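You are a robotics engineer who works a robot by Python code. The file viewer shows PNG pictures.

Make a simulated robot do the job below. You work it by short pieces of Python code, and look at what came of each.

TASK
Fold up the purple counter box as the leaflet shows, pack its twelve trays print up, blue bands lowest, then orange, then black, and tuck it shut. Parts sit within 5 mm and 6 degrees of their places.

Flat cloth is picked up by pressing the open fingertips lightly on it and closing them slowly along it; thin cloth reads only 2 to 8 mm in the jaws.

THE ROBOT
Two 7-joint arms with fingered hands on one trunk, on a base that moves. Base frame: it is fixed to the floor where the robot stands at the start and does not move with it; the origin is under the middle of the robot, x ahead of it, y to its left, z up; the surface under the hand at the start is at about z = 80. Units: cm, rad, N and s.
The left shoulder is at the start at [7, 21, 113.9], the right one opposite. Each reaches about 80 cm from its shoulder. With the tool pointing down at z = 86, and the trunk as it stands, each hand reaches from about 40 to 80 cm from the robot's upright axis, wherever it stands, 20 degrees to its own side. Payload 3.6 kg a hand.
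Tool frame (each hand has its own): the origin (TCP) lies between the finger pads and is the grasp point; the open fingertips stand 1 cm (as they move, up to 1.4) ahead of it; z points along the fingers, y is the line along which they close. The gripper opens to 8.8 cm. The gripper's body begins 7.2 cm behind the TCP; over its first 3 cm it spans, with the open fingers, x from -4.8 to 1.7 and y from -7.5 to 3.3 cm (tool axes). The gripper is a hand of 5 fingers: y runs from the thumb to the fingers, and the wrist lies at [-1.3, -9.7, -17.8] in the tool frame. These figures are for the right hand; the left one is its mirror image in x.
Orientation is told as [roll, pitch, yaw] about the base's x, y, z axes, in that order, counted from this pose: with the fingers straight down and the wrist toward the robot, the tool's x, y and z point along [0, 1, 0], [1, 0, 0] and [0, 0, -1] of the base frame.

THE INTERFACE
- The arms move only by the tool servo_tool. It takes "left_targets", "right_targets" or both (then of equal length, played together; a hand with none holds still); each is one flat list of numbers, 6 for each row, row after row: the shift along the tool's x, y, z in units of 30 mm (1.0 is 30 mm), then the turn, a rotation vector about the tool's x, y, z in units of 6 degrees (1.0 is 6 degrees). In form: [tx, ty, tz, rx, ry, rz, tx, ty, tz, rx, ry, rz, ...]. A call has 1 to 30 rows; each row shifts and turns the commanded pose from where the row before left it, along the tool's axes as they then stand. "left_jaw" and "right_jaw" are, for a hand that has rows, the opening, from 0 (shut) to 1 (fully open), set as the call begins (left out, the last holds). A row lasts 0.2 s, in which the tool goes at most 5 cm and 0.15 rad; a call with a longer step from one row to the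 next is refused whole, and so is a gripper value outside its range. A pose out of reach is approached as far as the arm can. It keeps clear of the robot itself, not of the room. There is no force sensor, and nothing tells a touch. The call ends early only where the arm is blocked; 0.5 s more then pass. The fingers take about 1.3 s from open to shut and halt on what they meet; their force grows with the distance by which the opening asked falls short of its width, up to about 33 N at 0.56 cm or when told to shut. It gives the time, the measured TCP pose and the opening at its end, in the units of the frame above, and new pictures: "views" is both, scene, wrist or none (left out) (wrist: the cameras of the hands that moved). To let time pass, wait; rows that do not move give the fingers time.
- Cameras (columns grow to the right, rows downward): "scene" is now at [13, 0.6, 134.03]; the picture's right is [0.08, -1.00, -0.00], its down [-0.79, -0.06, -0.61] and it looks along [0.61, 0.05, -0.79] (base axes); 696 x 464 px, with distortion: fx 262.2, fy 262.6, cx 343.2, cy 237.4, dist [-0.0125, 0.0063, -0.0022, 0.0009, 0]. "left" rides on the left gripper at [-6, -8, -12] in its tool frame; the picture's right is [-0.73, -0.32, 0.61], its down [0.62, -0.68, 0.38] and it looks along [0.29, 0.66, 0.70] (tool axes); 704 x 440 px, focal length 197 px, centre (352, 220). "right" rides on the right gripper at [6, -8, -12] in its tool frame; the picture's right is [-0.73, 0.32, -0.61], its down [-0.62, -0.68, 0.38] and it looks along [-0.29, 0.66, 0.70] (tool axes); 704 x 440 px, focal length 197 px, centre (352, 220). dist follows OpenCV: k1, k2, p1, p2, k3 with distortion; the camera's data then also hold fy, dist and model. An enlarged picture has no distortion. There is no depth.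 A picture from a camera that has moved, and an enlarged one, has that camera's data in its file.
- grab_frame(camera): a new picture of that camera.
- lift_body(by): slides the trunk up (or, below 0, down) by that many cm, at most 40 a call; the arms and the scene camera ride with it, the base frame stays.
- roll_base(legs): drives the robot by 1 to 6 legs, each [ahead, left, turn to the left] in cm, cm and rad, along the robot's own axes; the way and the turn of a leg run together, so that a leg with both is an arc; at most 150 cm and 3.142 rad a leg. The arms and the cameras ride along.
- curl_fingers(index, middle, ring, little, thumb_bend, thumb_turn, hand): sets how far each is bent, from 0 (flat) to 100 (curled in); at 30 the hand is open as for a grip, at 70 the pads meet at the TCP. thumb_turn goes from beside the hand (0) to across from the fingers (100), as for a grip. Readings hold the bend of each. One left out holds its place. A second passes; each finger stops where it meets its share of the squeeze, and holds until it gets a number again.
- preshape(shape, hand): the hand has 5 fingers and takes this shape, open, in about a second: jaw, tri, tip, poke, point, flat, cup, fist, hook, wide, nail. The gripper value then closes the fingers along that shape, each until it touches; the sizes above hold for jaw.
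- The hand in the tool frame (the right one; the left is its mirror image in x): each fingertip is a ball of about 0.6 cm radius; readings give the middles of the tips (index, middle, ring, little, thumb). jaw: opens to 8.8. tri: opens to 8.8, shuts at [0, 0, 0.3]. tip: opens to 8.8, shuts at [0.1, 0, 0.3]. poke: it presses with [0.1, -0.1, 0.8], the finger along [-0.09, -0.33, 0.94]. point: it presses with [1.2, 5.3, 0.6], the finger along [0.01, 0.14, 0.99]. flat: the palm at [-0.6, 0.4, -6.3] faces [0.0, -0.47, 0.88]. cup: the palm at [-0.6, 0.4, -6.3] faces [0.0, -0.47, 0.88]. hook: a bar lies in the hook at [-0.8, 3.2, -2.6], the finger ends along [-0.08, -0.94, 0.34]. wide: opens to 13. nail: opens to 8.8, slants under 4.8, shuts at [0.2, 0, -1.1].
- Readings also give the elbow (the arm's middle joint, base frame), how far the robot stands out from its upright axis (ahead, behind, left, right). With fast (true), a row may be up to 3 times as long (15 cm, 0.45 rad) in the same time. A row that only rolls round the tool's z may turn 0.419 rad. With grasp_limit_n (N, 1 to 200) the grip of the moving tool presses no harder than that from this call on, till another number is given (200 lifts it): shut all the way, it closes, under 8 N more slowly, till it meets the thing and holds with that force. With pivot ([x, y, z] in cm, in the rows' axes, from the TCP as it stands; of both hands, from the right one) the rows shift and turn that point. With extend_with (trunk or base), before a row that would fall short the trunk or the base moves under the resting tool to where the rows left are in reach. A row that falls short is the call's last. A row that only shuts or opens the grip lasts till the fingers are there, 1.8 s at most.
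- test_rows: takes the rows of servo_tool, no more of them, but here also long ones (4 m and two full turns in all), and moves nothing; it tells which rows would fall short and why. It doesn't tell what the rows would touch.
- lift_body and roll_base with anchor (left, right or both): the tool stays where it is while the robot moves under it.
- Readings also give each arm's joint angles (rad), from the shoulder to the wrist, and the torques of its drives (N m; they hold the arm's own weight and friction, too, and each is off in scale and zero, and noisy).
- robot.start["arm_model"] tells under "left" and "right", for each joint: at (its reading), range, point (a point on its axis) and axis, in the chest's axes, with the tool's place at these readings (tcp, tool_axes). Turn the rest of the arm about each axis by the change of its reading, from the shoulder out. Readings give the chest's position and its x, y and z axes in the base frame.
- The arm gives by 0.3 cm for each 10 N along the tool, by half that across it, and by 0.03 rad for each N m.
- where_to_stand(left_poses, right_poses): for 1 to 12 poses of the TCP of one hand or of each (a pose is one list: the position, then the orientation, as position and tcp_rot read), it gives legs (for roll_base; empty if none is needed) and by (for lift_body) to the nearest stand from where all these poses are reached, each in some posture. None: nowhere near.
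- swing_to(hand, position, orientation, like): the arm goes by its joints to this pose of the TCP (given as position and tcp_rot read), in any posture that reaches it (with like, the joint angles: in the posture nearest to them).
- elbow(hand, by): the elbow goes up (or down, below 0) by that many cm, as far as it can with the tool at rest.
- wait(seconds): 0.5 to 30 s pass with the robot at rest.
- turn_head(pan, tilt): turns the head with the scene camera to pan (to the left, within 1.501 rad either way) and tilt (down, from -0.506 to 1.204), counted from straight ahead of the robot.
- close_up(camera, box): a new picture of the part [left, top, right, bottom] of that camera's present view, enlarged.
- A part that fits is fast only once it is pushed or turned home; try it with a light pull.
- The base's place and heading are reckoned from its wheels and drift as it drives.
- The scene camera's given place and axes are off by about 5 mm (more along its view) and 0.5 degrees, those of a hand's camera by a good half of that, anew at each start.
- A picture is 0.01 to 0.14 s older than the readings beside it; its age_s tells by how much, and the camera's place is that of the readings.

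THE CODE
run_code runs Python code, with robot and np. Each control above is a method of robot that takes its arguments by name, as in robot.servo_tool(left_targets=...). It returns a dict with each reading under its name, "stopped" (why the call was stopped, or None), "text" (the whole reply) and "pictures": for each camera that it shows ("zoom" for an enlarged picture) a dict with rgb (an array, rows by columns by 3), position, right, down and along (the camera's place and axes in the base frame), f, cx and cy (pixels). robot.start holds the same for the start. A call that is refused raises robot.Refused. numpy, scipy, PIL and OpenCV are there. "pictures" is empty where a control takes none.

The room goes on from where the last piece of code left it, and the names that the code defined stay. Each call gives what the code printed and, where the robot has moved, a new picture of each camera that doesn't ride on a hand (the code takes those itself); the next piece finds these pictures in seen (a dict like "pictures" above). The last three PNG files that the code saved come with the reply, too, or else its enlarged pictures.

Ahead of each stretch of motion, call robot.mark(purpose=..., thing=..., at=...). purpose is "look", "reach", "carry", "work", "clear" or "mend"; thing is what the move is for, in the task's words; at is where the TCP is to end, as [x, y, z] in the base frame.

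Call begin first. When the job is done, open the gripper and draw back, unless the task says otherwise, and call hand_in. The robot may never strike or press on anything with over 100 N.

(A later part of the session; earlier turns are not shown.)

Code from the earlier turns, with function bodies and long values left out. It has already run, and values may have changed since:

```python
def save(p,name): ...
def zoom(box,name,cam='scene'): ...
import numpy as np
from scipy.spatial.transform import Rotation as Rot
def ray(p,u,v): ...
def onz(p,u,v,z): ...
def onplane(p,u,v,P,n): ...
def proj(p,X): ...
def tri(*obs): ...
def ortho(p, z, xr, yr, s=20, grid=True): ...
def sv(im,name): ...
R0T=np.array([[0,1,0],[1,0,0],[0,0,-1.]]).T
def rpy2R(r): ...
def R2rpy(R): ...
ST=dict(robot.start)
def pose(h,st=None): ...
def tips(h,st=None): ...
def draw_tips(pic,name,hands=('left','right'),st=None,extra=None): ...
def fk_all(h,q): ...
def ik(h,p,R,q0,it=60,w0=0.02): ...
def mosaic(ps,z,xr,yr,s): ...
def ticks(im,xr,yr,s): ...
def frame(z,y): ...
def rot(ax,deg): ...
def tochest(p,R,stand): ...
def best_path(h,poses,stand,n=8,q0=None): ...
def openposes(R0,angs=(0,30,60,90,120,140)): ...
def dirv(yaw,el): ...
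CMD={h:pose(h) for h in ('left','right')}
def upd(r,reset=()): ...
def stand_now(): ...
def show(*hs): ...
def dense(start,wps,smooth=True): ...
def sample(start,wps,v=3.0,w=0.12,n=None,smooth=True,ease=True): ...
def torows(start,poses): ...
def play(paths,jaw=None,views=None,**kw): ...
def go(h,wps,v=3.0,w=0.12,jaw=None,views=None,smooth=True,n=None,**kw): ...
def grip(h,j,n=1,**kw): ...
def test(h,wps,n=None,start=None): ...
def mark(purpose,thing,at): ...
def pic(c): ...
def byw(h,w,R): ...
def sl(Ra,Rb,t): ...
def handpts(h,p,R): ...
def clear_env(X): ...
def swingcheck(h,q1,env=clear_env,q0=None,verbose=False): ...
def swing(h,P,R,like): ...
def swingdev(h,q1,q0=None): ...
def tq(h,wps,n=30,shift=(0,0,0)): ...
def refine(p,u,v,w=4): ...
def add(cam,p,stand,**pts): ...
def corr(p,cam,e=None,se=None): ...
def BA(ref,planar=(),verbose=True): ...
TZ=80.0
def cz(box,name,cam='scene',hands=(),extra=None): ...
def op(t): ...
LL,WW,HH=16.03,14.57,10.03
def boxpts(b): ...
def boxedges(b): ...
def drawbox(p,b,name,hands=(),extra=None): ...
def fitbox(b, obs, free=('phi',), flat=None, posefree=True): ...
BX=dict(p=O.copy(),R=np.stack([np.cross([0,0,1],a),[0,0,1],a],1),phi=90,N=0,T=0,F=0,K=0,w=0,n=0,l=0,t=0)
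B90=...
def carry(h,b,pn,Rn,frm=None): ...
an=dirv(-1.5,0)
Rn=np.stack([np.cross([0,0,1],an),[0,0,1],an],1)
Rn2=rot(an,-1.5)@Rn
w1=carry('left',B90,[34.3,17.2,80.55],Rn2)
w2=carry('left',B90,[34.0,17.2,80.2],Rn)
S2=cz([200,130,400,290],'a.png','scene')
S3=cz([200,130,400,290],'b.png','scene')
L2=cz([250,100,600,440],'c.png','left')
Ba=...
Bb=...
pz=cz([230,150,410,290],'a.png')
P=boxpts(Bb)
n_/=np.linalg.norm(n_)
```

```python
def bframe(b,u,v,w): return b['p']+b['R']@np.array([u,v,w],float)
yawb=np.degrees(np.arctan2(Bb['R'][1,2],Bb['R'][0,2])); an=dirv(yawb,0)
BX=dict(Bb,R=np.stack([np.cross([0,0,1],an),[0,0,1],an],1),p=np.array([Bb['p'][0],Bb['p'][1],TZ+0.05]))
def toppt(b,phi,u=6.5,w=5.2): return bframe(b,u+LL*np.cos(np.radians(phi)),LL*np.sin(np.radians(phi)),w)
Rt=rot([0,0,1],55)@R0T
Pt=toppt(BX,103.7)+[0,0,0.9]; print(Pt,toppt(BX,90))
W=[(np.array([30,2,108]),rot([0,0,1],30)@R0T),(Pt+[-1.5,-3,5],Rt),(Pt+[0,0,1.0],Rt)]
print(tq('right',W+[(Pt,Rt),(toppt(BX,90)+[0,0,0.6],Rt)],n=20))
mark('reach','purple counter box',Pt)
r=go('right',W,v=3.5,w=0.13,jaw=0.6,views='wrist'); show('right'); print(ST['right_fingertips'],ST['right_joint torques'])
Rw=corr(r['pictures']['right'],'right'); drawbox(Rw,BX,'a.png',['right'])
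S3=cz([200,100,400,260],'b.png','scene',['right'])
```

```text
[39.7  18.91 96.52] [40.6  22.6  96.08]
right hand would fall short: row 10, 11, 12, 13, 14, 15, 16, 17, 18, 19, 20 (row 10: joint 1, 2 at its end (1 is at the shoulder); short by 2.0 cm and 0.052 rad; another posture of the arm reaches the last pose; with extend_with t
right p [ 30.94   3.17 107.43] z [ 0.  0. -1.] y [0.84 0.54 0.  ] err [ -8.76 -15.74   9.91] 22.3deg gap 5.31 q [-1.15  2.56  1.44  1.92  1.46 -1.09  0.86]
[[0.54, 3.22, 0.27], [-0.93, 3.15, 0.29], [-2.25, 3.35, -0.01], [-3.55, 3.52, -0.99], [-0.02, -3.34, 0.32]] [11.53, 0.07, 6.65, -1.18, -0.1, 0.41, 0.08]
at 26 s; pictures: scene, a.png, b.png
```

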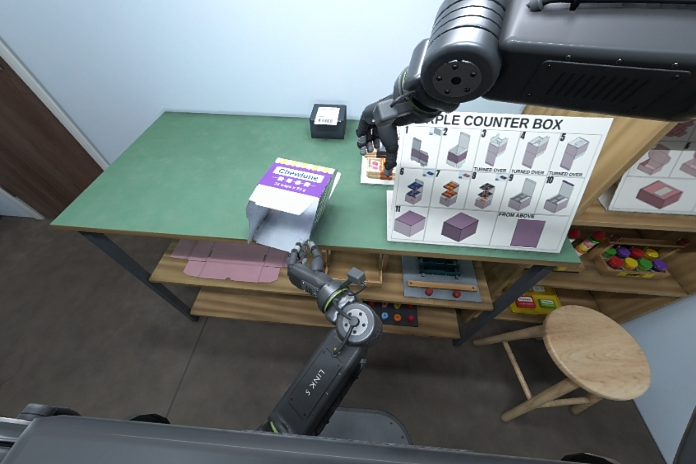

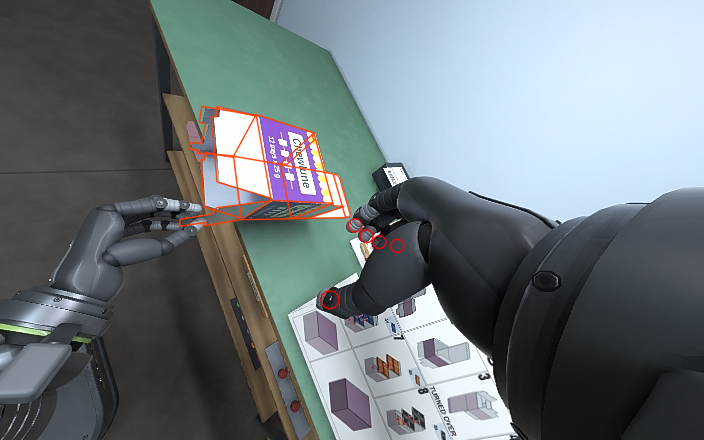

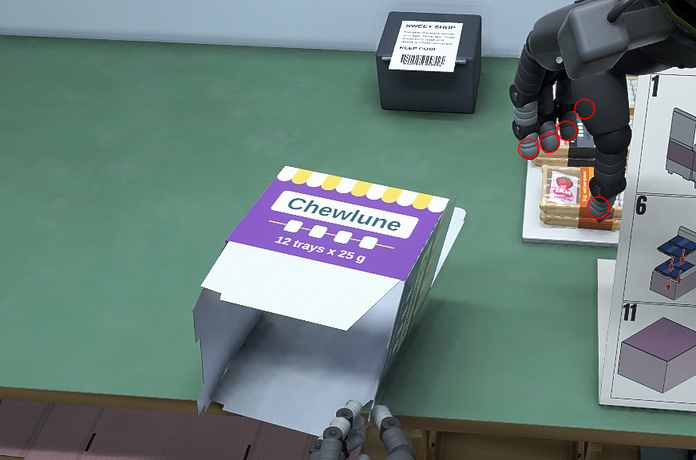

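```python
print(r['text'][:400])
CMD['right']=pose('right')
_play=play
def play(paths,jaw=None,views=None,check=True,**kw):
    if check:
        n=max(len(v) for v in paths.values()); idx=np.unique(np.linspace(0,n-1,min(n,30)).round().astype(int))
        a_={h+'_targets':torows(CMD[h],[(list(v)+[v[-1]]*(n-len(v)))[i] for i in idx]) for h,v in paths.items()}
        t=robot.test_rows(**a_)['text']
        if 'fall short' in t: raise RuntimeError(t[:500])
    r=_play(paths,jaw,views,**kw)
    for h in paths:
        if np.linalg.norm(pose(h)[0]-CMD[h][0])>1.2:
            print('SHORT',h,pose(h)[0],CMD[h][0],r['text'][:300]); CMD[h]=pose(h); raise RuntimeError('short')
    return r
for P,Rr in ((Pt+[-1.5,-3,6],Rt),(Pt+[-6,-8,9],rot([0,0,1],45)@R0T),([31,3,108],rot([0,0,1],33)@R0T)):
    for q00 in ([1.6,0.3,-1.5,1.5,0.9,-0.95,0.9],[1.99,0.58,-1.7,1.9,1.46,-1.09,0.86]):
        q,ep,er,m,pts=ik('right',*tochest(P,Rr,stand_now()),q00); print(P,q,round(m,2),swingcheck('right',q),swingdev('right',q))
swingcheck('right',q,verbose=True)
```

```text
time: 26.3
left_position: [25.99, 16.13, 89.09]
left_tcp_rot: [-1.434, -0.046, 1.693]
left_finger_gap: 0.56
left_shape: jaw
left_bend: [67.0, 69.0, 67.0, 72.0, 67.0, 100.0]
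left_fingertips: [[-0.45, 0.75, 0.4], [0.85, 0.79, 0.32], [2.39, 0.79, -0.04], [3.62, 0.41, -1.01], [-0.04, -1.01, 0.23]]
left_joint angles: [-0.141, -0.108, -0.67, 1.932, -1.616, -1.417, 2.695]
left_joint torques: [2.79, -4.26
[ 38.2   15.91 102.52] [ 1.72  0.14 -1.58  1.26  1.59 -0.99  0.19] 0.43 [10.36 14.81  0.18] (48.3, 8.8, np.float64(-44.91394389756083))
[ 38.2   15.91 102.52] [ 1.72  0.14 -1.58  1.26  1.59 -0.99  0.19] 0.43 [10.37 14.81  0.19] (48.3, 8.8, np.float64(-44.91048386569337))
[ 33.7   10.91 105.52] [ 1.89  0.35 -1.68  1.63  1.53 -0.99  0.59] 0.42 [17.88 21.64  0.88] (43.6, 4.6, np.float64(-40.25206236423257))
[ 33.7   10.91 105.52] [ 1.89  0.35 -1.68  1.63  1.53 -0.99  0.59] 0.42 [17.88 21.64  0.88] (43.6, 4.6, np.float64(-40.25154242293802))
[31, 3, 108] [ 2.06  0.57 -1.77  1.9   1.52 -1.04  0.83] 0.37 [22.57 25.61  6.34] (40.7, 2.1, np.float64(-37.397707100528))
[31, 3, 108] [ 2.06  0.57 -1.77  1.9   1.52 -1.04  0.83] 0.37 [22.57 25.61  6.34] (40.7, 2.1, np.float64(-37.39769963285072))
0.0 [ 30.66   3.16 107.48] [ 0.01  0.   -1.  ] [25.71 25.61 12.38]
0.1 [ 34.88 -10.82 111.48] [ 0.1  -0.11 -0.99] [29.52 31.43  9.48]
0.2 [ 34.57 -23.99 114.8 ] [ 0.14 -0.11 -0.98] [32.48 40.67 11.88]
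0.3 [ 31.9  -33.54 114.78] [ 0.16 -0.   -0.99] [32.68 46.1  14.17]
0.4 [ 30.05 -37.54 111.57] [ 0.19  0.17 -0.97] [30.01 46.6  14.18]
0.5 [ 30.68 -35.45 107.61] [ 0.18  0.37 -0.91] [25.3  42.72 11.5 ]
0.6 [ 32.95 -28.18 105.48] [ 0.12  0.52 -0.84] [22.7  36.37  8.01]
0.7 [ 34.61 -17.93 105.87] [ 0.01  0.57 -0.82] [23.07 30.33  6.34]
0.8 [ 34.13  -7.58 107.38] [-0.08  0.5  -0.86] [24.88 26.25  7.42]
0.9 [ 32.18   0.07 108.15] [-0.1   0.3  -0.95] [26.03 25.93  9.87]
1.0 [ 31.   3. 108.] [-0.  0. -1.] [26.2  26.1  12.27]
at 26 s; pictures: none, as the robot has not moved
```

```python
qA=np.array(ST['right_joint angles'])
PB=Pt+[-5,-6,8]; RB=rot([0,0,1],48)@R0T
qB=ik('right',*tochest(PB,RB,stand_now()),[1.6,0.3,-1.5,1.5,0.9,-0.95,0.9])[0]; print(qB)
def fkw(h,q):
    s=stand_now(); Q=rot([0,0,1],np.degrees(s[2])); c=np.array([s[0],s[1],s[3]]); p,R,pts,_=fk_all(h,q); return Q@p+c,Q@R,pts@Q.T+c
for d1 in (0,0.15,0.3):
    qM=(qA+qB)/2; qM[1]=1.5; qM[3]=2.3; qM[0]+=d1; qM[5]=-1.15
    p,R,pts=fkw('right',qM); print(qM,p,R[:,2],pts[3],pts[5],swingcheck('right',qM),swingdev('right',qM),swingcheck('right',qB,q0=qM),swingdev('right',qB,q0=qM))
```

```text
[ 1.83  0.28 -1.65  1.54  1.53 -0.99  0.5 ]
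[ 0.34  1.5  -0.1   2.3   1.49 -1.15  0.68] [ 22.45 -22.42 102.12] [-0.05  0.23 -0.97] [ -8.56 -46.63 112.53] [ 14.07 -29.34 119.25] [20.24 25.61 10.07] (10.5, 0.0, np.float64(-28.127730765983614)) [18.94 20.41  6.56] (3.8, 0.7, np.float64(-22.295998886179973))
[ 0.49  1.5  -0.1   2.3   1.49 -1.15  0.68] [ 23.82 -22.42 107.41] [ 0.09  0.23 -0.97] [ -8.4  -46.63 113.08] [ 12.98 -29.33 123.1 ] [25.71 25.61 10.38] (8.4, 0.0, np.float64(-28.127730765983614)) [22.72 22.62  7.6 ] (3.7, 0.0, np.float64(-22.295998886179973))
[ 0.64  1.5  -0.1   2.3   1.49 -1.15  0.68] [ 24.39 -22.43 112.84] [ 0.24  0.22 -0.95] [ -8.32 -46.63 113.64] [ 11.32 -29.33 126.74] [25.71 25.61 10.7 ] (6.8, 0.0, np.float64(-28.127730765983614)) [22.72 22.62  8.81] (3.8, 0.0, np.float64(-22.295998886179973))
at 26 s; pictures: none, as the robot has not moved
```

```python
qM=(qA+qB)/2; qM[1]=1.5; qM[3]=2.3; qM[0]+=0.2; qM[5]=-1.15
pM,RM,_=fkw('right',qM); RM=Rot.from_matrix(RM).as_matrix()
mark('reach','purple counter box',Pt)
r=swing('right',pM,RM,qM); show('right')
c=swingcheck('right',qB); d=swingdev('right',qB); print(c,d)
if c.min()>5 and d[0]<15:
    r=swing('right',PB,RB,qB); show('right')
    r=go('right',[(Pt+[-1,-1.3,3.5],Rt),(Pt+[0,0,1.0],Rt)],v=2.5,views='wrist'); show('right'); print(ST['right_fingertips'],ST['right_joint torques'])
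    Rw=corr(r['pictures']['right'],'right'); drawbox(Rw,BX,'a.png',['right'])
    S3=cz([200,100,400,260],'b.png','scene',['right'])
```

```text
right p [ 24.09 -22.41 109.21] z [ 0.14  0.23 -0.96] y [0.97 0.17 0.18] err [-0.01  0.01 -0.  ] 0.1deg gap 5.31 q [ 0.47  1.54 -0.05  2.31  1.51 -1.11  0.69]
[22.88 22.78  7.79] (4.2, 0.0, np.float64(-22.399905559312202))
right p [ 34.73  12.99 104.59] z [-0.  0. -1.] y [0.67 0.74 0.  ] err [0.03 0.08 0.07] 0.2deg gap 5.33 q [ 1.85  0.29 -1.67  1.55  1.54 -0.97  0.51]
right p [39.66 18.82 97.42] z [-0.  0. -1.] y [0.57 0.82 0.  ] err [-0.04 -0.09 -0.1 ] 0.1deg gap 5.33 q [ 1.66  0.03 -1.67  1.12  1.59 -0.88  0.16]
[[0.54, 3.22, 0.27], [-0.93, 3.15, 0.29], [-2.25, 3.35, -0.01], [-3.55, 3.52, -0.99], [-0.02, -3.34, 0.32]] [14.14, 0.5, 6.33, -0.3, 0.1, 0.7, 0.03]
at 35 s; pictures: scene, a.png, b.png
```

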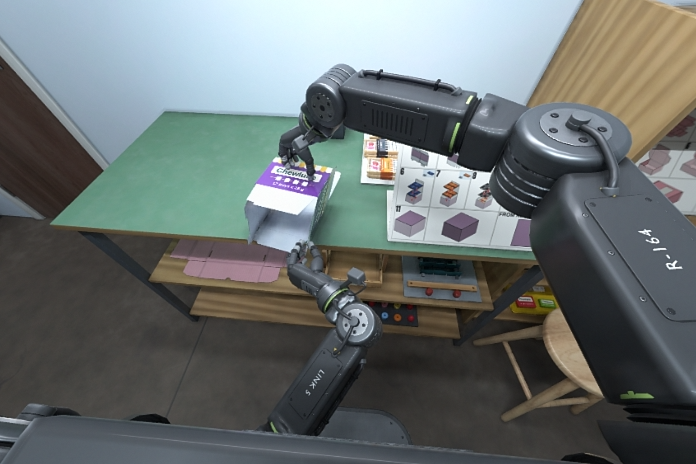

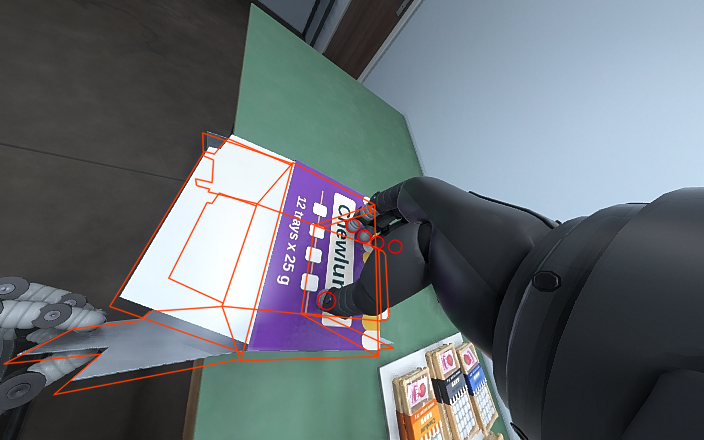

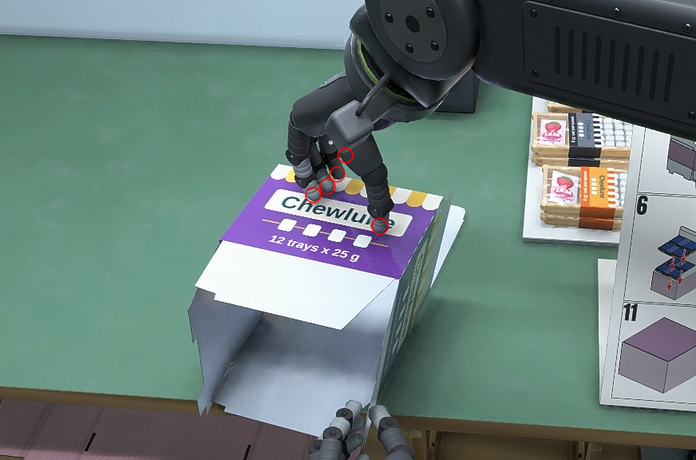

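```python
print(ST['chest position'],ST['chest axes'],S3['position'])
R2=cz([90,110,410,400],'a.png','right',['right'])
Bb=fitbox(BX,[(S3,{'C1':(279,164),'D1':(442,196),'C0':(221,239),'D0':(399,278),'F_1':(195,285),'F_4':(341,329),'K_4':(211,401),'N_8':(188,309)}),(Rw,{'C0':(296,160),'D0':(244,350),'F_4':(112,302),'w_2':(393,345)})],free=('phi','F','w','N','K'),flat=['A0','B0','A1'])
drawbox(R2,Bb,'a.png'); drawbox(S3,Bb,'b.png'); P=boxpts(Bb); print(P['C0'],P['D0'],P['C1'],tips('right'))
```

```text
[-18.6, 5.24, 113.83] [[1.0, -0.003, -0.0024], [0.003, 1.0, -0.0001], [0.0024, 0.0001, 1.0]] [ -6.15   6.03 133.78]
fit {'phi': 101.6, 'F': -3.5, 'w': -0.7, 'N': 8.2, 'K': 12.3} A0 [33.98 17.26 80.07] e1 [0.23 0.97 0.  ] ez [ 0.97 -0.23 -0.  ] res [('C1', 2.4), ('D1', 3.6), ('C0', 3.4), ('D0', 4.1), ('F_1', 0.6), ('F_4', 0.6), ('K_4', 1.8), ('N_8', 1.9), ('C0', 1.9), ('D0', 4.0), ('F_4', 4.0), ('w_2', 1.2)]
[36.67 28.26 95.79] [33.26 14.09 95.76] [46.42 25.9  95.77] [[41.06 21.77 97.15]
 [42.23 20.87 97.13]
 [43.42 20.27 97.43]
 [44.59 19.67 98.41]
 [37.76 16.07 97.1 ]]
at 35 s; pictures: a.png, b.png
```

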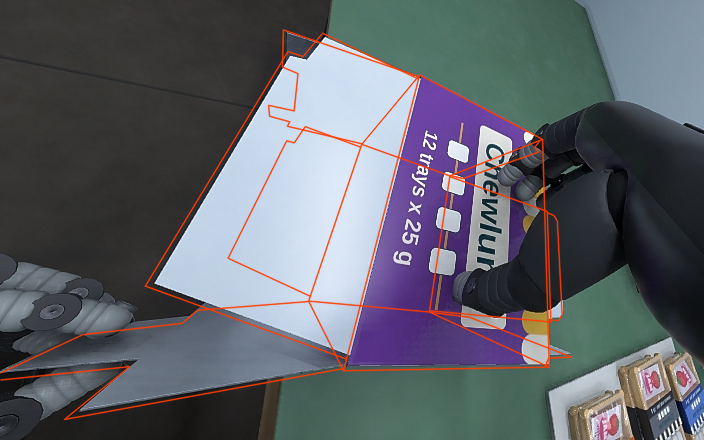

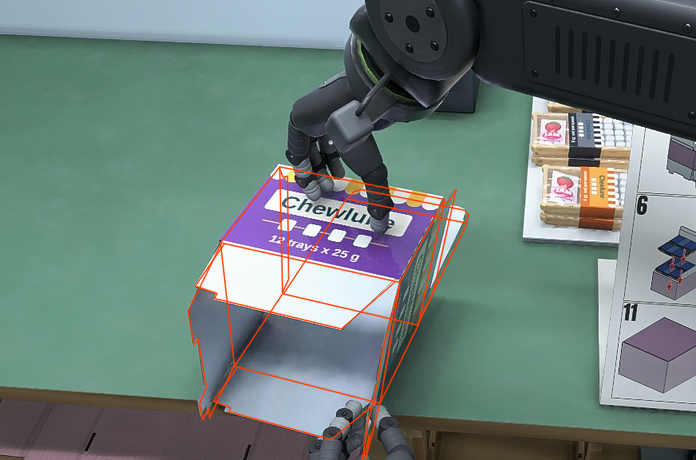

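```python
def force(h,tau0):
    s=stand_now(); Q=rot([0,0,1],np.degrees(s[2])); p,R,pts,axs=fk_all(h,ST[h+'_joint angles']); J=np.cross(axs,(p-pts)/100)
    d=np.array(ST[h+'_joint torques'])-tau0; wt=np.array([1,1,1,1.3,3,3,3.])
    return Q@np.linalg.lstsq(J*wt[:,None],d*wt,rcond=None)[0]
tau0=np.array(ST['right_joint torques'])
mark('work','purple counter box',[Pt[0],Pt[1],96.45])
for z in (96.85,96.5):
    r=play({'right':[(np.array([Pt[0],Pt[1],z]),Rt)]}); print(z,pose('right')[0],ST['right_joint torques'],force('right',tau0),ST['right_fingertips'])
R2=cz([90,110,410,400],'a.png','right',['right'])
```

```text
96.85 [39.75 18.92 96.85] [13.85, 0.59, 5.86, -0.21, 0.02, 0.84, 0.09] [ 0.9   0.79 -1.04] [[0.54, 3.22, 0.27], [-0.93, 3.15, 0.29], [-2.25, 3.35, -0.01], [-3.55, 3.52, -0.99], [-0.02, -3.34, 0.32]]
96.5 [39.69 18.91 96.7 ] [12.36, -0.19, 4.86, -0.31, 0.04, 0.5, -0.02] [ 0.87  1.13 -4.14] [[0.54, 3.22, 0.27], [-0.93, 3.15, 0.29], [-2.25, 3.35, -0.01], [-3.55, 3.52, -0.99], [-0.02, -3.49, 0.27]]
at 36 s; pictures: scene, a.png
```

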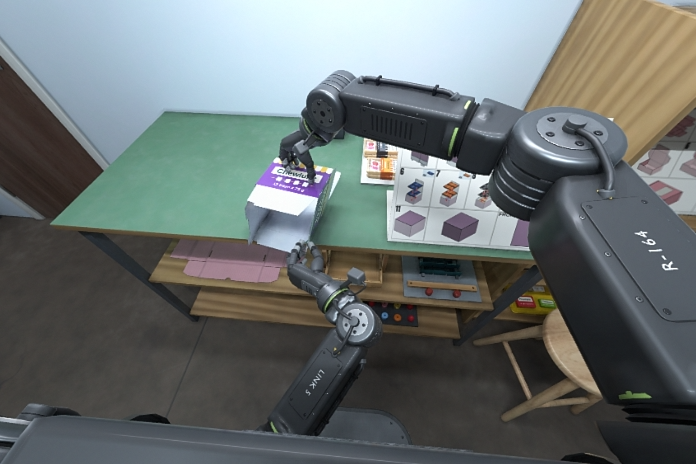

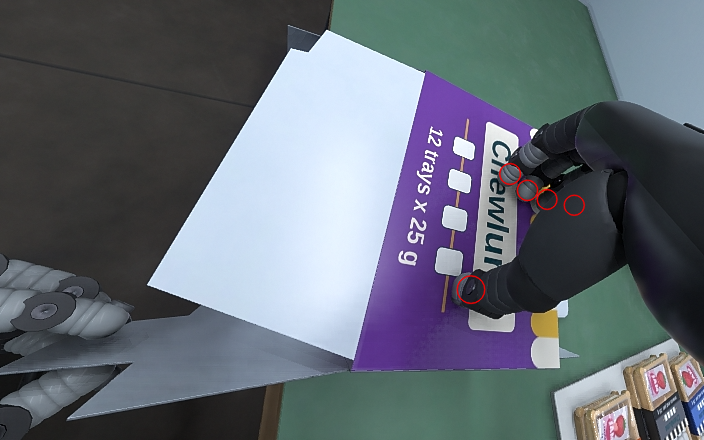

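```python
BX=dict(Bb); e1=BX['R'][:,0].copy(); e1[2]=0; e1/=np.linalg.norm(e1)
pr0=CMD['right'][0].copy(); ph0=102.3
def shear(ph): return (pr0+e1*LL*(np.cos(np.radians(ph))-np.cos(np.radians(ph0)))+[0,0,LL*(np.sin(np.radians(ph))-np.sin(np.radians(ph0)))-0.08],Rt)
mark('work','purple counter box',shear(90)[0])
r=play({'right':[shear(x) for x in (102.3,102.3,100,97,94,91.5,90)],'left':[CMD['left']]},jaw={'left':0.65}); show(); print(force('right',tau0))
S3=cz([200,120,400,280],'b.png','scene'); L2=cz([250,50,600,390],'c.png','left'); R2=cz([90,110,410,400],'a.png','right')
```

```text
left p [25.93 16.25 89.08] z [ 0.98  0.13 -0.14] y [-0.12  0.99  0.04] err [-0.05  0.16  0.05] 0.2deg gap 5.81 q [-0.14 -0.11 -0.67  1.93 -1.62 -1.42  2.69]
right p [40.51 22.12 97.08] z [ 0.01  0.01 -1.  ] y [0.57 0.82 0.01] err [ 0.01 -0.11  0.29] 0.5deg gap 5.25 q [ 1.63 -0.1  -1.64  0.93  1.6  -0.89  0.09]
[ 0.24 -1.09 -6.91]
at 39 s; pictures: scene, b.png, c.png, a.png
```

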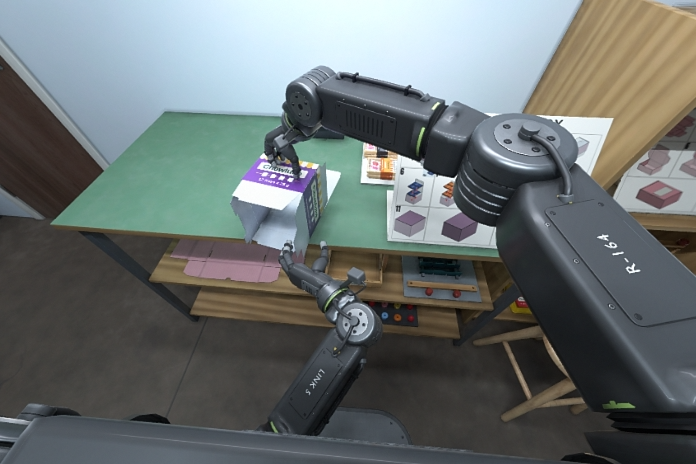

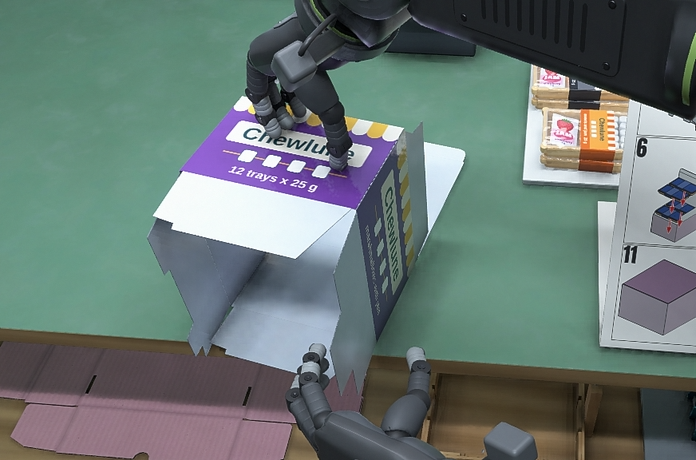

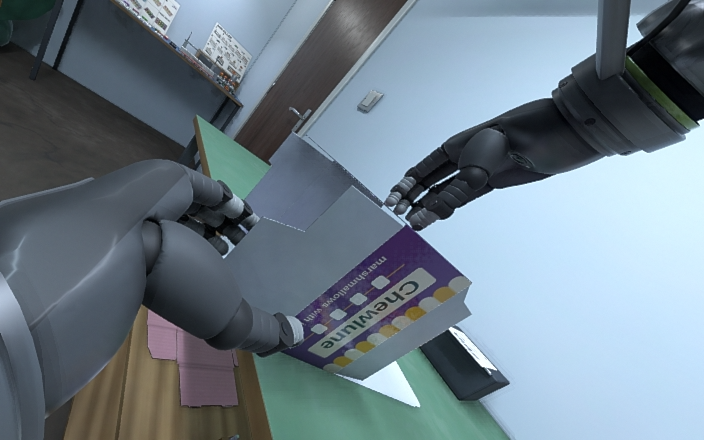

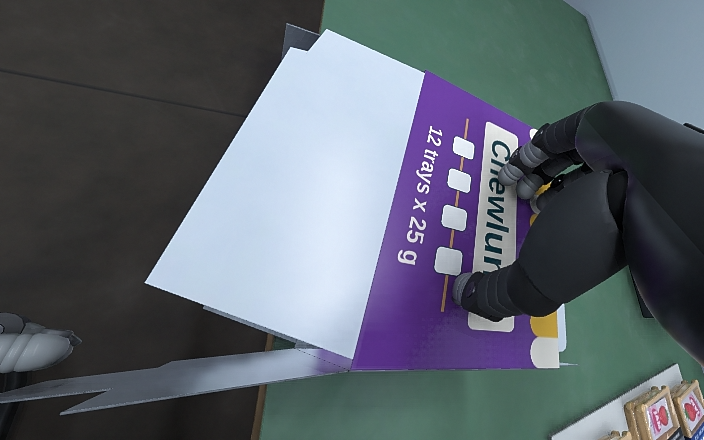

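```python
BX=fitbox(dict(BX,phi=90),[(S3,{'C1':(243,96),'D1':(403,128),'C0':(183,171),'D0':(357,210),'F_1':(154,216),'F_4':(296,258),'K_4':(212,343),'N_8':(148,238),'A0':(377,341),'w_2':(421,123),'T_1':(332,272),'T_3':(341,392),'l_2':(None,None)} and {'C1':(243,96),'D1':(403,128),'C0':(183,171),'D0':(357,210),'F_1':(154,216),'F_4':(296,258),'K_4':(212,343),'N_8':(148,238),'A0':(377,341),'w_2':(421,123),'T_1':(332,272),'T_3':(341,392)}),(L2,{'D0':(405,227),'D1':(472,281),'T_1':(353,186),'w_2':(471,314),'w_3':(360,380),'N_8':(292,132)})],free=('phi','F','T','w','N','K'),flat=['A0','B0','A1'])
drawbox(S3,BX,'b.png',['left']); drawbox(L2,BX,'c.png',['left']); drawbox(R2,BX,'a.png')
P=boxpts(BX); print({k:P[k] for k in ('A0','B0','C0','D0','K_1','K_4')})
print([onz(S3,u,v,80) for u,v in ((100,335),(500,366))])
```

```text
fit {'phi': 90.3, 'F': -1.1, 'T': -8.9, 'w': 1.5, 'N': 8.7, 'K': 10.4} A0 [34.14 17.55 80.06] e1 [0.23 0.97 0.  ] ez [ 0.97 -0.23 -0.  ] res [('C1', 2.4), ('D1', 1.6), ('C0', 3.2), ('D0', 1.2), ('F_1', 0.4), ('F_4', 0.3), ('K_4', 0.9), ('N_8', 0.8), ('A0', 2.4), ('w_2', 1.7), ('T_1', 4.2), ('T_3', 42.6), ('D0', 1.9), ('D1', 2.9), ('T_1', 2.2), ('w_2', 0.7), ('w_3', 3.5), ('N_8', 2.1)]
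{'A0': array([34.14, 17.55, 80.06]), 'B0': array([37.51, 31.72, 80.06]), 'C0': array([37.54, 31.61, 96.09]), 'D0': array([34.16, 17.44, 96.09]), 'K_1': array([29.08, 20.86, 81.12]), 'K_4': array([32.53, 32.03, 80.98])}
[array([33.53, 42.9 , 80.  ]), array([32.39,  6.4 , 80.  ])]
at 39 s; pictures: b.png, c.png, a.png
```

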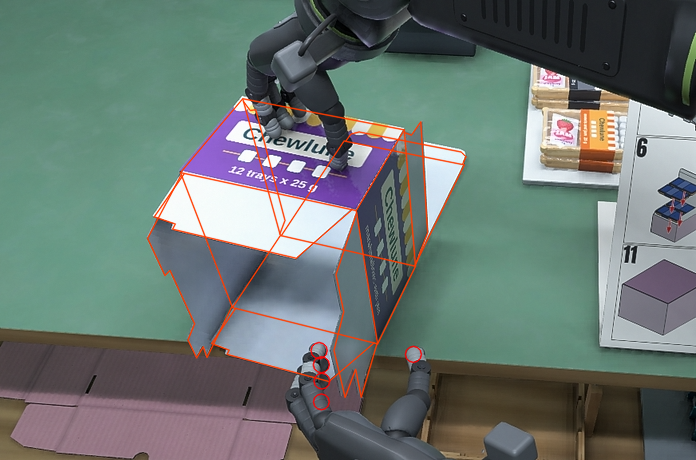

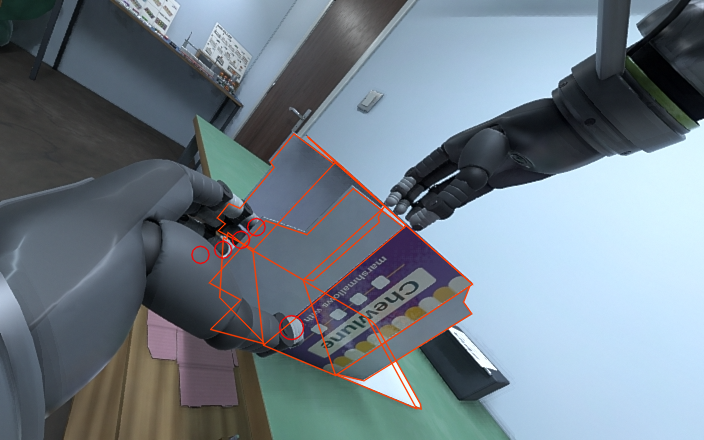

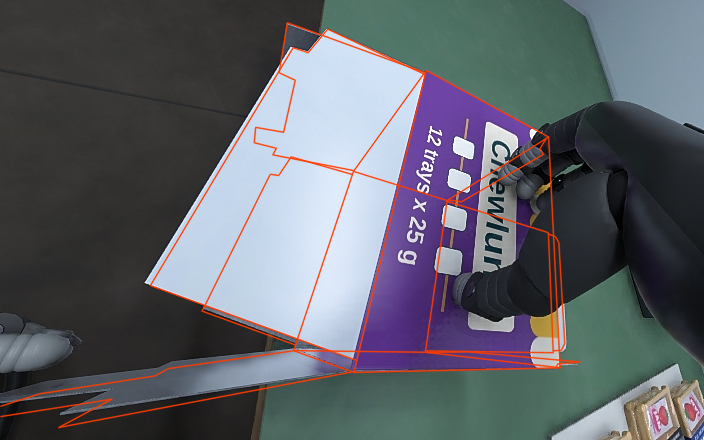

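```python
def bdir(b,u,v,w): return b['R']@np.array([u,v,w],float)
def at_tip(R,tip,X): return (np.array(X,float)-R@np.array(tip,float),R)
def arc(th,rho,r=0.7):
    t=np.radians(th); return (-rho*np.cos(t)-r*np.sin(t), rho*np.sin(t)-r*np.cos(t))   # (w, distance from the wall)
THUMB=np.array([0,-4.15,0.2]); MID=np.array([0.9,4.15,0.3])
def plan_KF(pitch,yaw=0,thK=105,thF=105):
    Rk=frame(BX['R']@rot([0,1,0],yaw)@rot([1,0,0],pitch)@[0,0,1],[0,0,1])
    out=[(bframe(BX,-2.5,8.6,-12.5),sl(CMD['left'][1],Rk,0.15)),(bframe(BX,3.5,4.5,-11.5),sl(CMD['left'][1],Rk,0.85)),at_tip(Rk,THUMB,bframe(BX,5,-1.3,-7)),at_tip(Rk,THUMB,bframe(BX,5,-1.0,-4.5))]
    K=[at_tip(Rk,THUMB,bframe(BX,5,arc(t,4.2)[1],arc(t,4.2)[0])) for t in list(range(15,thK-5,15))+[thK]]
    mid=[at_tip(Rk,MID,bframe(BX,6,13,-6.5)),at_tip(Rk,MID,bframe(BX,6,17.2,-7.6)),at_tip(Rk,MID,bframe(BX,6,17.6,-4.3))]
    F=[at_tip(Rk,MID,bframe(BX,6,LL-arc(t,4.2)[1],arc(t,4.2)[0])) for t in list(range(0,thF-5,15))+[thF]]
    return Rk,out,K,mid,F
for pitch,yaw in ((0,0),(15,0),(15,-10),(25,0)):
    Rk,o_,K_,m_,F_=plan_KF(pitch,yaw); print(pitch,yaw,Rk[:,2],tq('left',o_+K_+m_+F_))
```

```text
0 0 [ 0.97 -0.23 -0.  ] every row is in reach
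15 0 [ 0.94 -0.22 -0.26] every row is in reach
15 -10 [ 0.89 -0.38 -0.26] every row is in reach
25 0 [ 0.88 -0.21 -0.43] every row is in reach
at 39 s; pictures: scene
```

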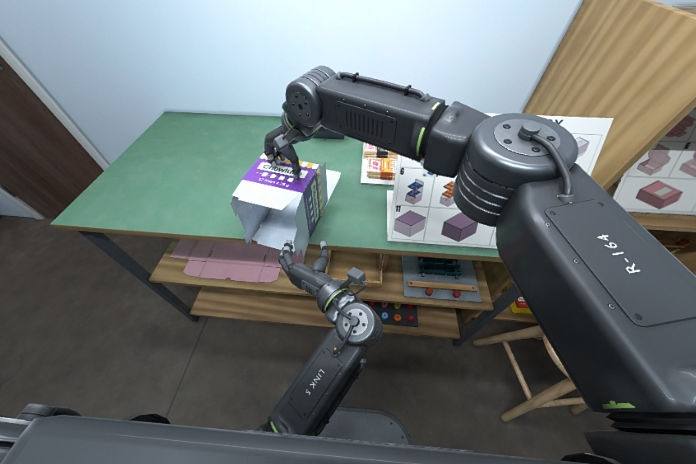

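```python
Rk,o_,K_,m_,F_=plan_KF(10)
mark('reach','bottom flaps of the box',o_[-1][0])
r=go('left',o_,v=2.5,w=0.145,jaw=0.8); show('left'); print(ST['left_fingertips'])
def inbox(X,b=None):
    b=b or BX; return (np.array(X)-b['p'])@b['R']
print(inbox(tips('left')))
L2=cz([250,80,600,420],'c.png','left'); drawbox(L2,BX,'c.png',['left'])
```

```text
left p [31.31 23.5  83.28] z [ 0.96 -0.23 -0.18] y [ 0.17 -0.04  0.98] err [-0.12  0.17  0.09] 0.2deg gap 7.13 q [-0.    0.67 -0.69  1.66 -2.16 -0.89  2.65]
[[-0.47, 4.1, 0.35], [0.9, 4.11, 0.31], [2.3, 4.16, 0.03], [3.54, 4.03, -1.22], [0.01, -4.18, 0.32]]
[[ 4.65  7.18 -3.08]
 [ 6.02  7.2  -3.12]
 [ 7.42  7.31 -3.38]
 [ 8.66  7.4  -4.63]
 [ 5.16 -0.97 -4.55]]
at 44 s; pictures: scene, c.png
```

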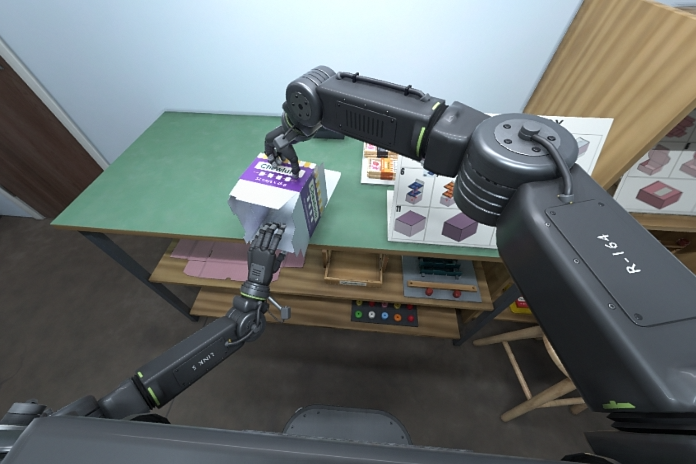

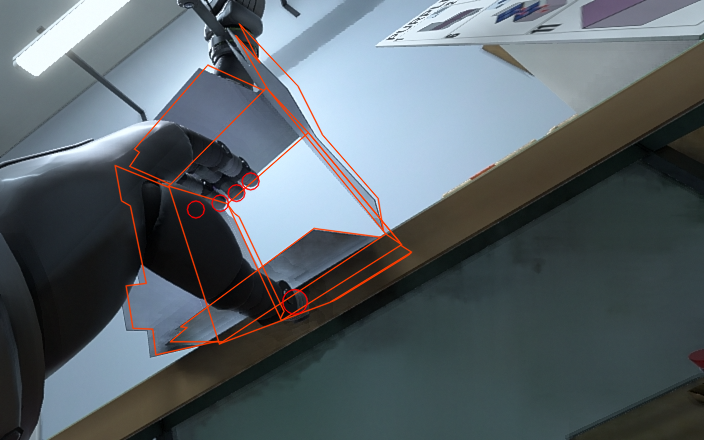

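```python
show('right'); print(force('right',tau0),ST['chest position'],ST['chest axes'],ST['robot x, y, heading'])
S3=cz([200,120,400,280],'b.png','scene'); drawbox(S3,BX,'b.png',['right']); print(S3['position'])
R2=cz([90,110,410,400],'a.png','right'); drawbox(R2,BX,'a.png',['right'])
```

```text
right p [40.43 22.34 97.15] z [ 0.  0. -1.] y [0.57 0.82 0.  ] err [-0.07  0.11  0.36] 0.2deg gap 4.4 q [ 1.63 -0.1  -1.64  0.93  1.6  -0.89  0.09]
[ 0.7  -0.35 -6.98] [-18.86, 5.28, 114.0] [[1.0, -0.003, -0.0013], [0.003, 1.0, -0.001], [0.0013, 0.001, 1.0]] [-18.7, 5.02, -0.003]
[ -6.28   6.14 133.8 ]
at 44 s; pictures: b.png, a.png
```

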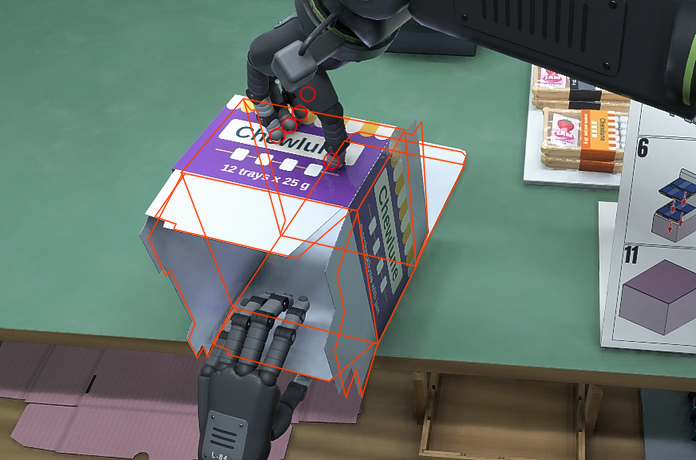

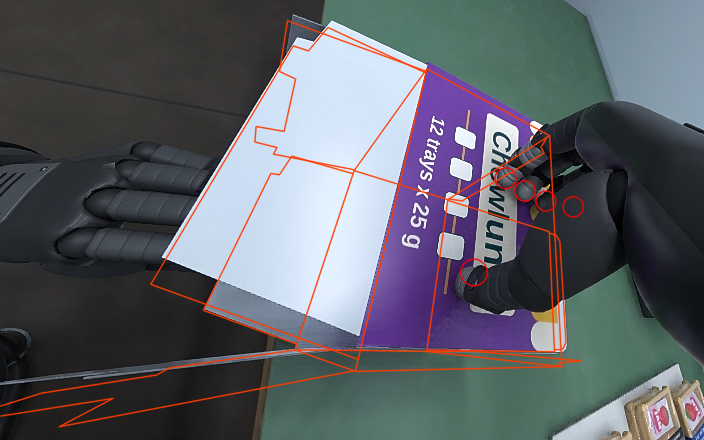

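```python
BX['phi']=87.8
tl0=np.array(ST['left_joint torques'])
mark('work','bottom flaps of the box',K_[-1][0])
r=go('left',K_,v=1.3); show(); print(inbox(tips('left')),force('left',tl0),force('right',tau0))
L2=cz([250,80,600,420],'c.png','left'); drawbox(L2,dict(BX,K=105),'c.png',['left'])
S3=cz([200,120,400,280],'b.png','scene')
```

```text
left p [36.1  22.13 88.56] z [ 0.96 -0.23 -0.18] y [ 0.18 -0.05  0.98] err [-0.13 -0.06  0.14] 0.4deg gap 6.98 q [ 0.11  0.64 -0.64  1.73 -2.04 -0.7   2.54]
right p [40.53 22.27 97.18] z [ 0.01  0.   -1.  ] y [0.58 0.82 0.01] err [0.03 0.04 0.39] 0.5deg gap 5.48 q [ 1.63 -0.1  -1.64  0.93  1.6  -0.89  0.09]
[[ 4.43 12.47  1.9 ]
 [ 5.8  12.49  1.87]
 [ 7.2  12.6   1.61]
 [ 8.45 12.7   0.36]
 [ 4.8   4.23  0.26]] [ 8.79 -1.59  0.97] [-2.85 -2.14 -7.02]
at 46 s; pictures: scene, c.png, b.png
```

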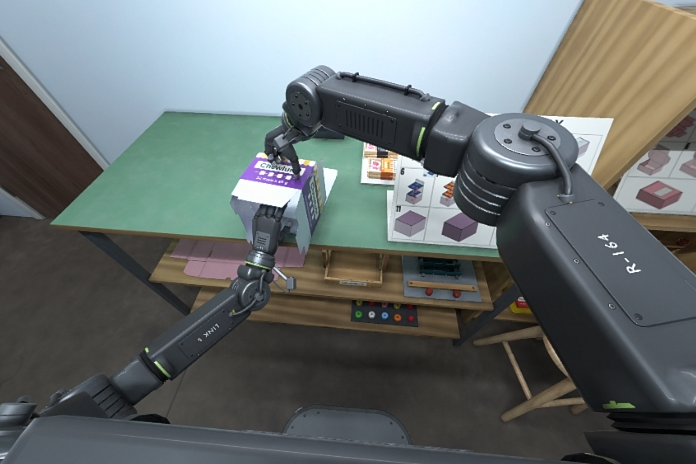

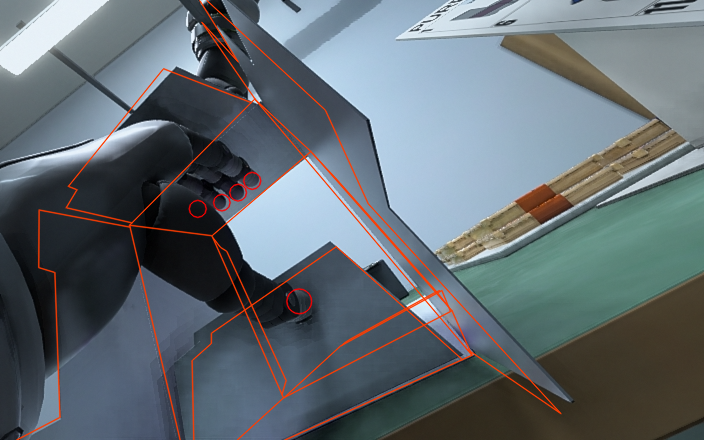

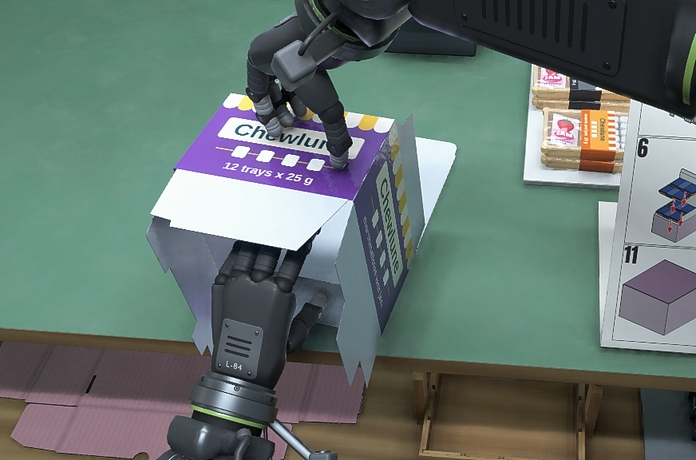

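```python
B1=fitbox(dict(BX,K=100),[(S3,{'C1':(230,93),'D1':(393,119),'C0':(176,168),'D0':(351,200),'F_1':(150,213),'F_4':(296,250),'N_8':(146,237),'w_2':(412,114),'T_1':(332,262),'A0':(381,335)}),(L2,{'K_1':(330,241),'K_0':(462,356),'A0':(473,352),'T_6':(573,401),'T_4':(369,120),'T_5':(388,207),'D1':(305,157)})],free=('phi','F','T','w','N','K'),flat=['A0','B0','A1'])
drawbox(L2,B1,'c.png',['left']); drawbox(S3,B1,'b.png',['left','right']); print(inbox(tips('left'),B1)); print(ST['left_joint torques'],tl0)
```

```text
fit {'phi': 87.1, 'F': -4.3, 'T': -9.1, 'w': -0.6, 'N': 10.8, 'K': 88.9} A0 [34.8  17.34 79.95] e1 [0.19 0.98 0.01] ez [ 0.98 -0.19  0.01] res [('C1', 2.4), ('D1', 4.7), ('C0', 5.0), ('D0', 5.3), ('F_1', 2.8), ('F_4', 3.4), ('N_8', 0.4), ('w_2', 1.6), ('T_1', 7.3), ('A0', 3.5), ('K_1', 1.2), ('K_0', 1.6), ('A0', 0.2), ('T_6', 3.4), ('T_4', 0.5), ('T_5', 0.3), ('D1', 4.4)]
[[ 4.53 12.52  1.53]
 [ 5.9  12.53  1.55]
 [ 7.31 12.62  1.35]
 [ 8.61 12.73  0.15]
 [ 4.89  4.3  -0.2 ]]
[6.49, 3.52, 4.72, 3.37, -0.14, -0.21, -0.04] [ 3.81  4.38  3.4   3.89 -0.24 -0.34  0.03]
at 46 s; pictures: c.png, b.png
```

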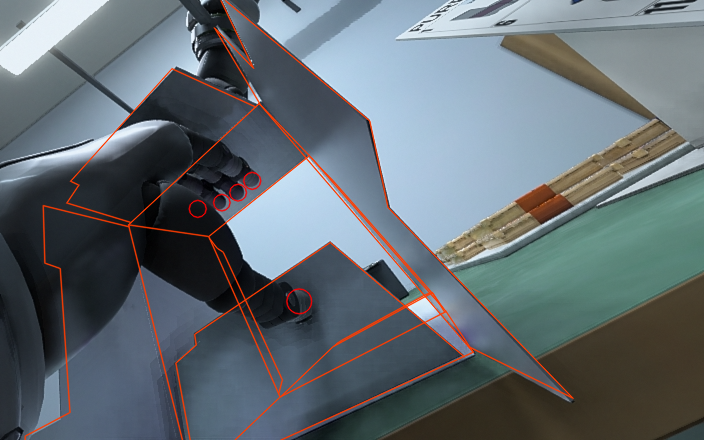

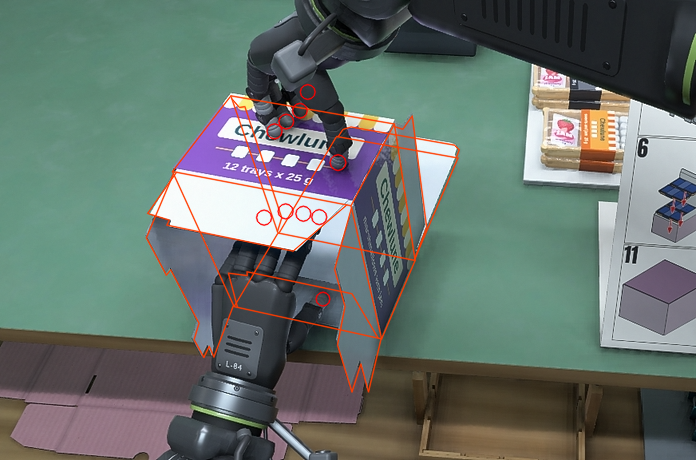

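```python
def flatten(b):
    an=b['R'][:,2].copy(); an[2]=0; an/=np.linalg.norm(an)
    return dict(b,R=np.stack([np.cross([0,0,1],an),[0,0,1],an],1),p=np.array([b['p'][0],b['p'][1],TZ+0.05]))
BX=flatten(B1)
m_=[at_tip(Rk,MID,bframe(BX,6.3,12.8,-3)),at_tip(Rk,MID,bframe(BX,6.5,13.5,-7.3)),at_tip(Rk,MID,bframe(BX,6.7,17.4,-8.0)),at_tip(Rk,MID,bframe(BX,6.7,17.8,-4.4))]
mark('reach','bottom flaps of the box',m_[-1][0])
r=go('left',m_,v=2.3); show(); print(inbox(tips('left')),force('right',tau0))
L2=cz([250,80,600,440],'c.png','left')
S3=cz([200,120,400,280],'b.png','scene')
```

```text
left p [30.55 24.22 94.03] z [ 0.96 -0.23 -0.18] y [ 0.17 -0.04  0.98] err [-0.02  0.09  0.21] 0.2deg gap 7.36 q [-0.12  0.77 -0.47  2.06 -1.88 -0.65  2.37]
right p [40.48 22.32 97.16] z [ 0.01  0.   -1.  ] y [0.57 0.82 0.  ] err [-0.02  0.09  0.37] 0.4deg gap 5.15 q [ 1.63 -0.1  -1.64  0.93  1.6  -0.9   0.09]
[[ 5.4  17.95 -4.45]
 [ 6.77 17.97 -4.43]
 [ 8.18 18.08 -4.64]
 [ 9.47 18.18 -5.85]
 [ 6.04  9.82 -5.96]] [ 0.08 -1.3  -7.87]
at 49 s; pictures: scene, c.png, b.png
```

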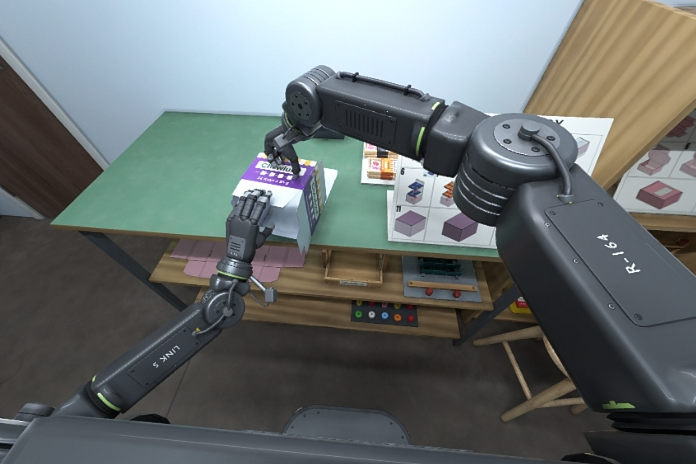

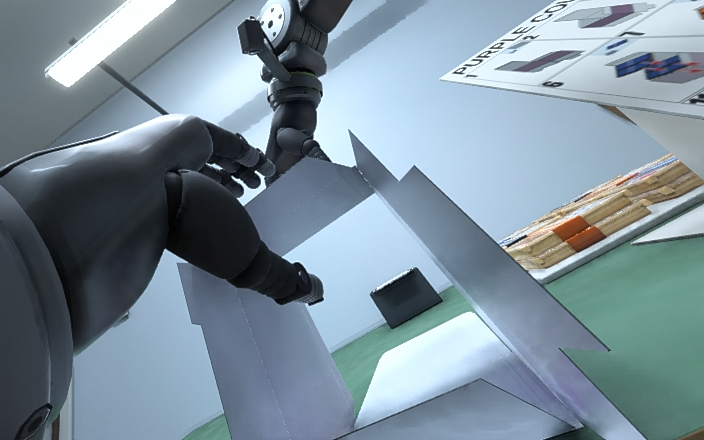

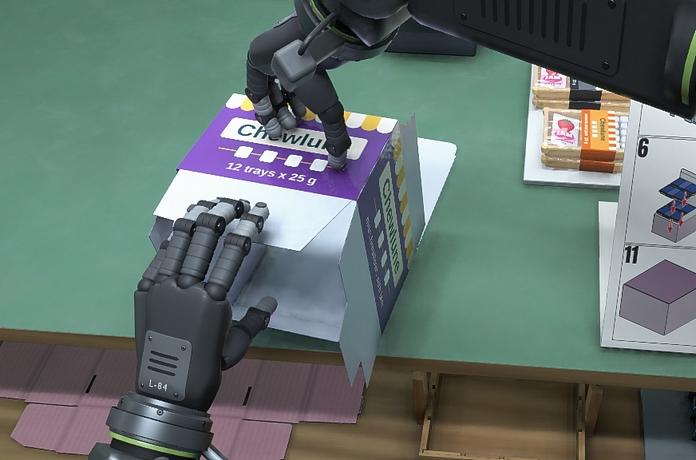

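```python
B1=fitbox(dict(BX,K=60),[(S3,{'C1':(233,93),'D1':(395,120),'C0':(178,169),'D0':(356,201),'F_1':(153,214),'F_4':(299,251),'w_2':(413,114),'T_1':(338,262),'A0':(382,335)}),(L2,{'K_1':(481,379),'K_0':(575,430),'A0':(583,426),'T_3':(414,166),'T_4':(609,350),'T_5':(559,348),'T_1':(349,130),'D1':(374,192),'F_4':(305,156),'N_8':(177,263),'N_7':(192,323)})],free=('phi','F','T','w','N','K'),flat=['A0','B0','A1'])
drawbox(L2,B1,'c.png',['left']); drawbox(S3,B1,'b.png',['left','right'])
```

```text
fit {'phi': 88.2, 'F': -2.8, 'T': -8.3, 'w': 1.8, 'N': 7.9, 'K': 41.8} A0 [34.91 17.33 79.92] e1 [0.19 0.98 0.01] ez [ 0.98 -0.19  0.01] res [('C1', 2.9), ('D1', 4.5), ('C0', 2.7), ('D0', 3.9), ('F_1', 0.6), ('F_4', 0.8), ('w_2', 1.3), ('T_1', 6.5), ('A0', 2.8), ('K_1', 0.1), ('K_0', 3.8), ('A0', 2.4), ('T_3', 0.4), ('T_4', 0.8), ('T_5', 3.5), ('T_1', 0.9), ('D1', 2.0), ('F_4', 0.7), ('N_8', 0.6), ('N_7', 0.6)]
at 49 s; pictures: c.png, b.png
```

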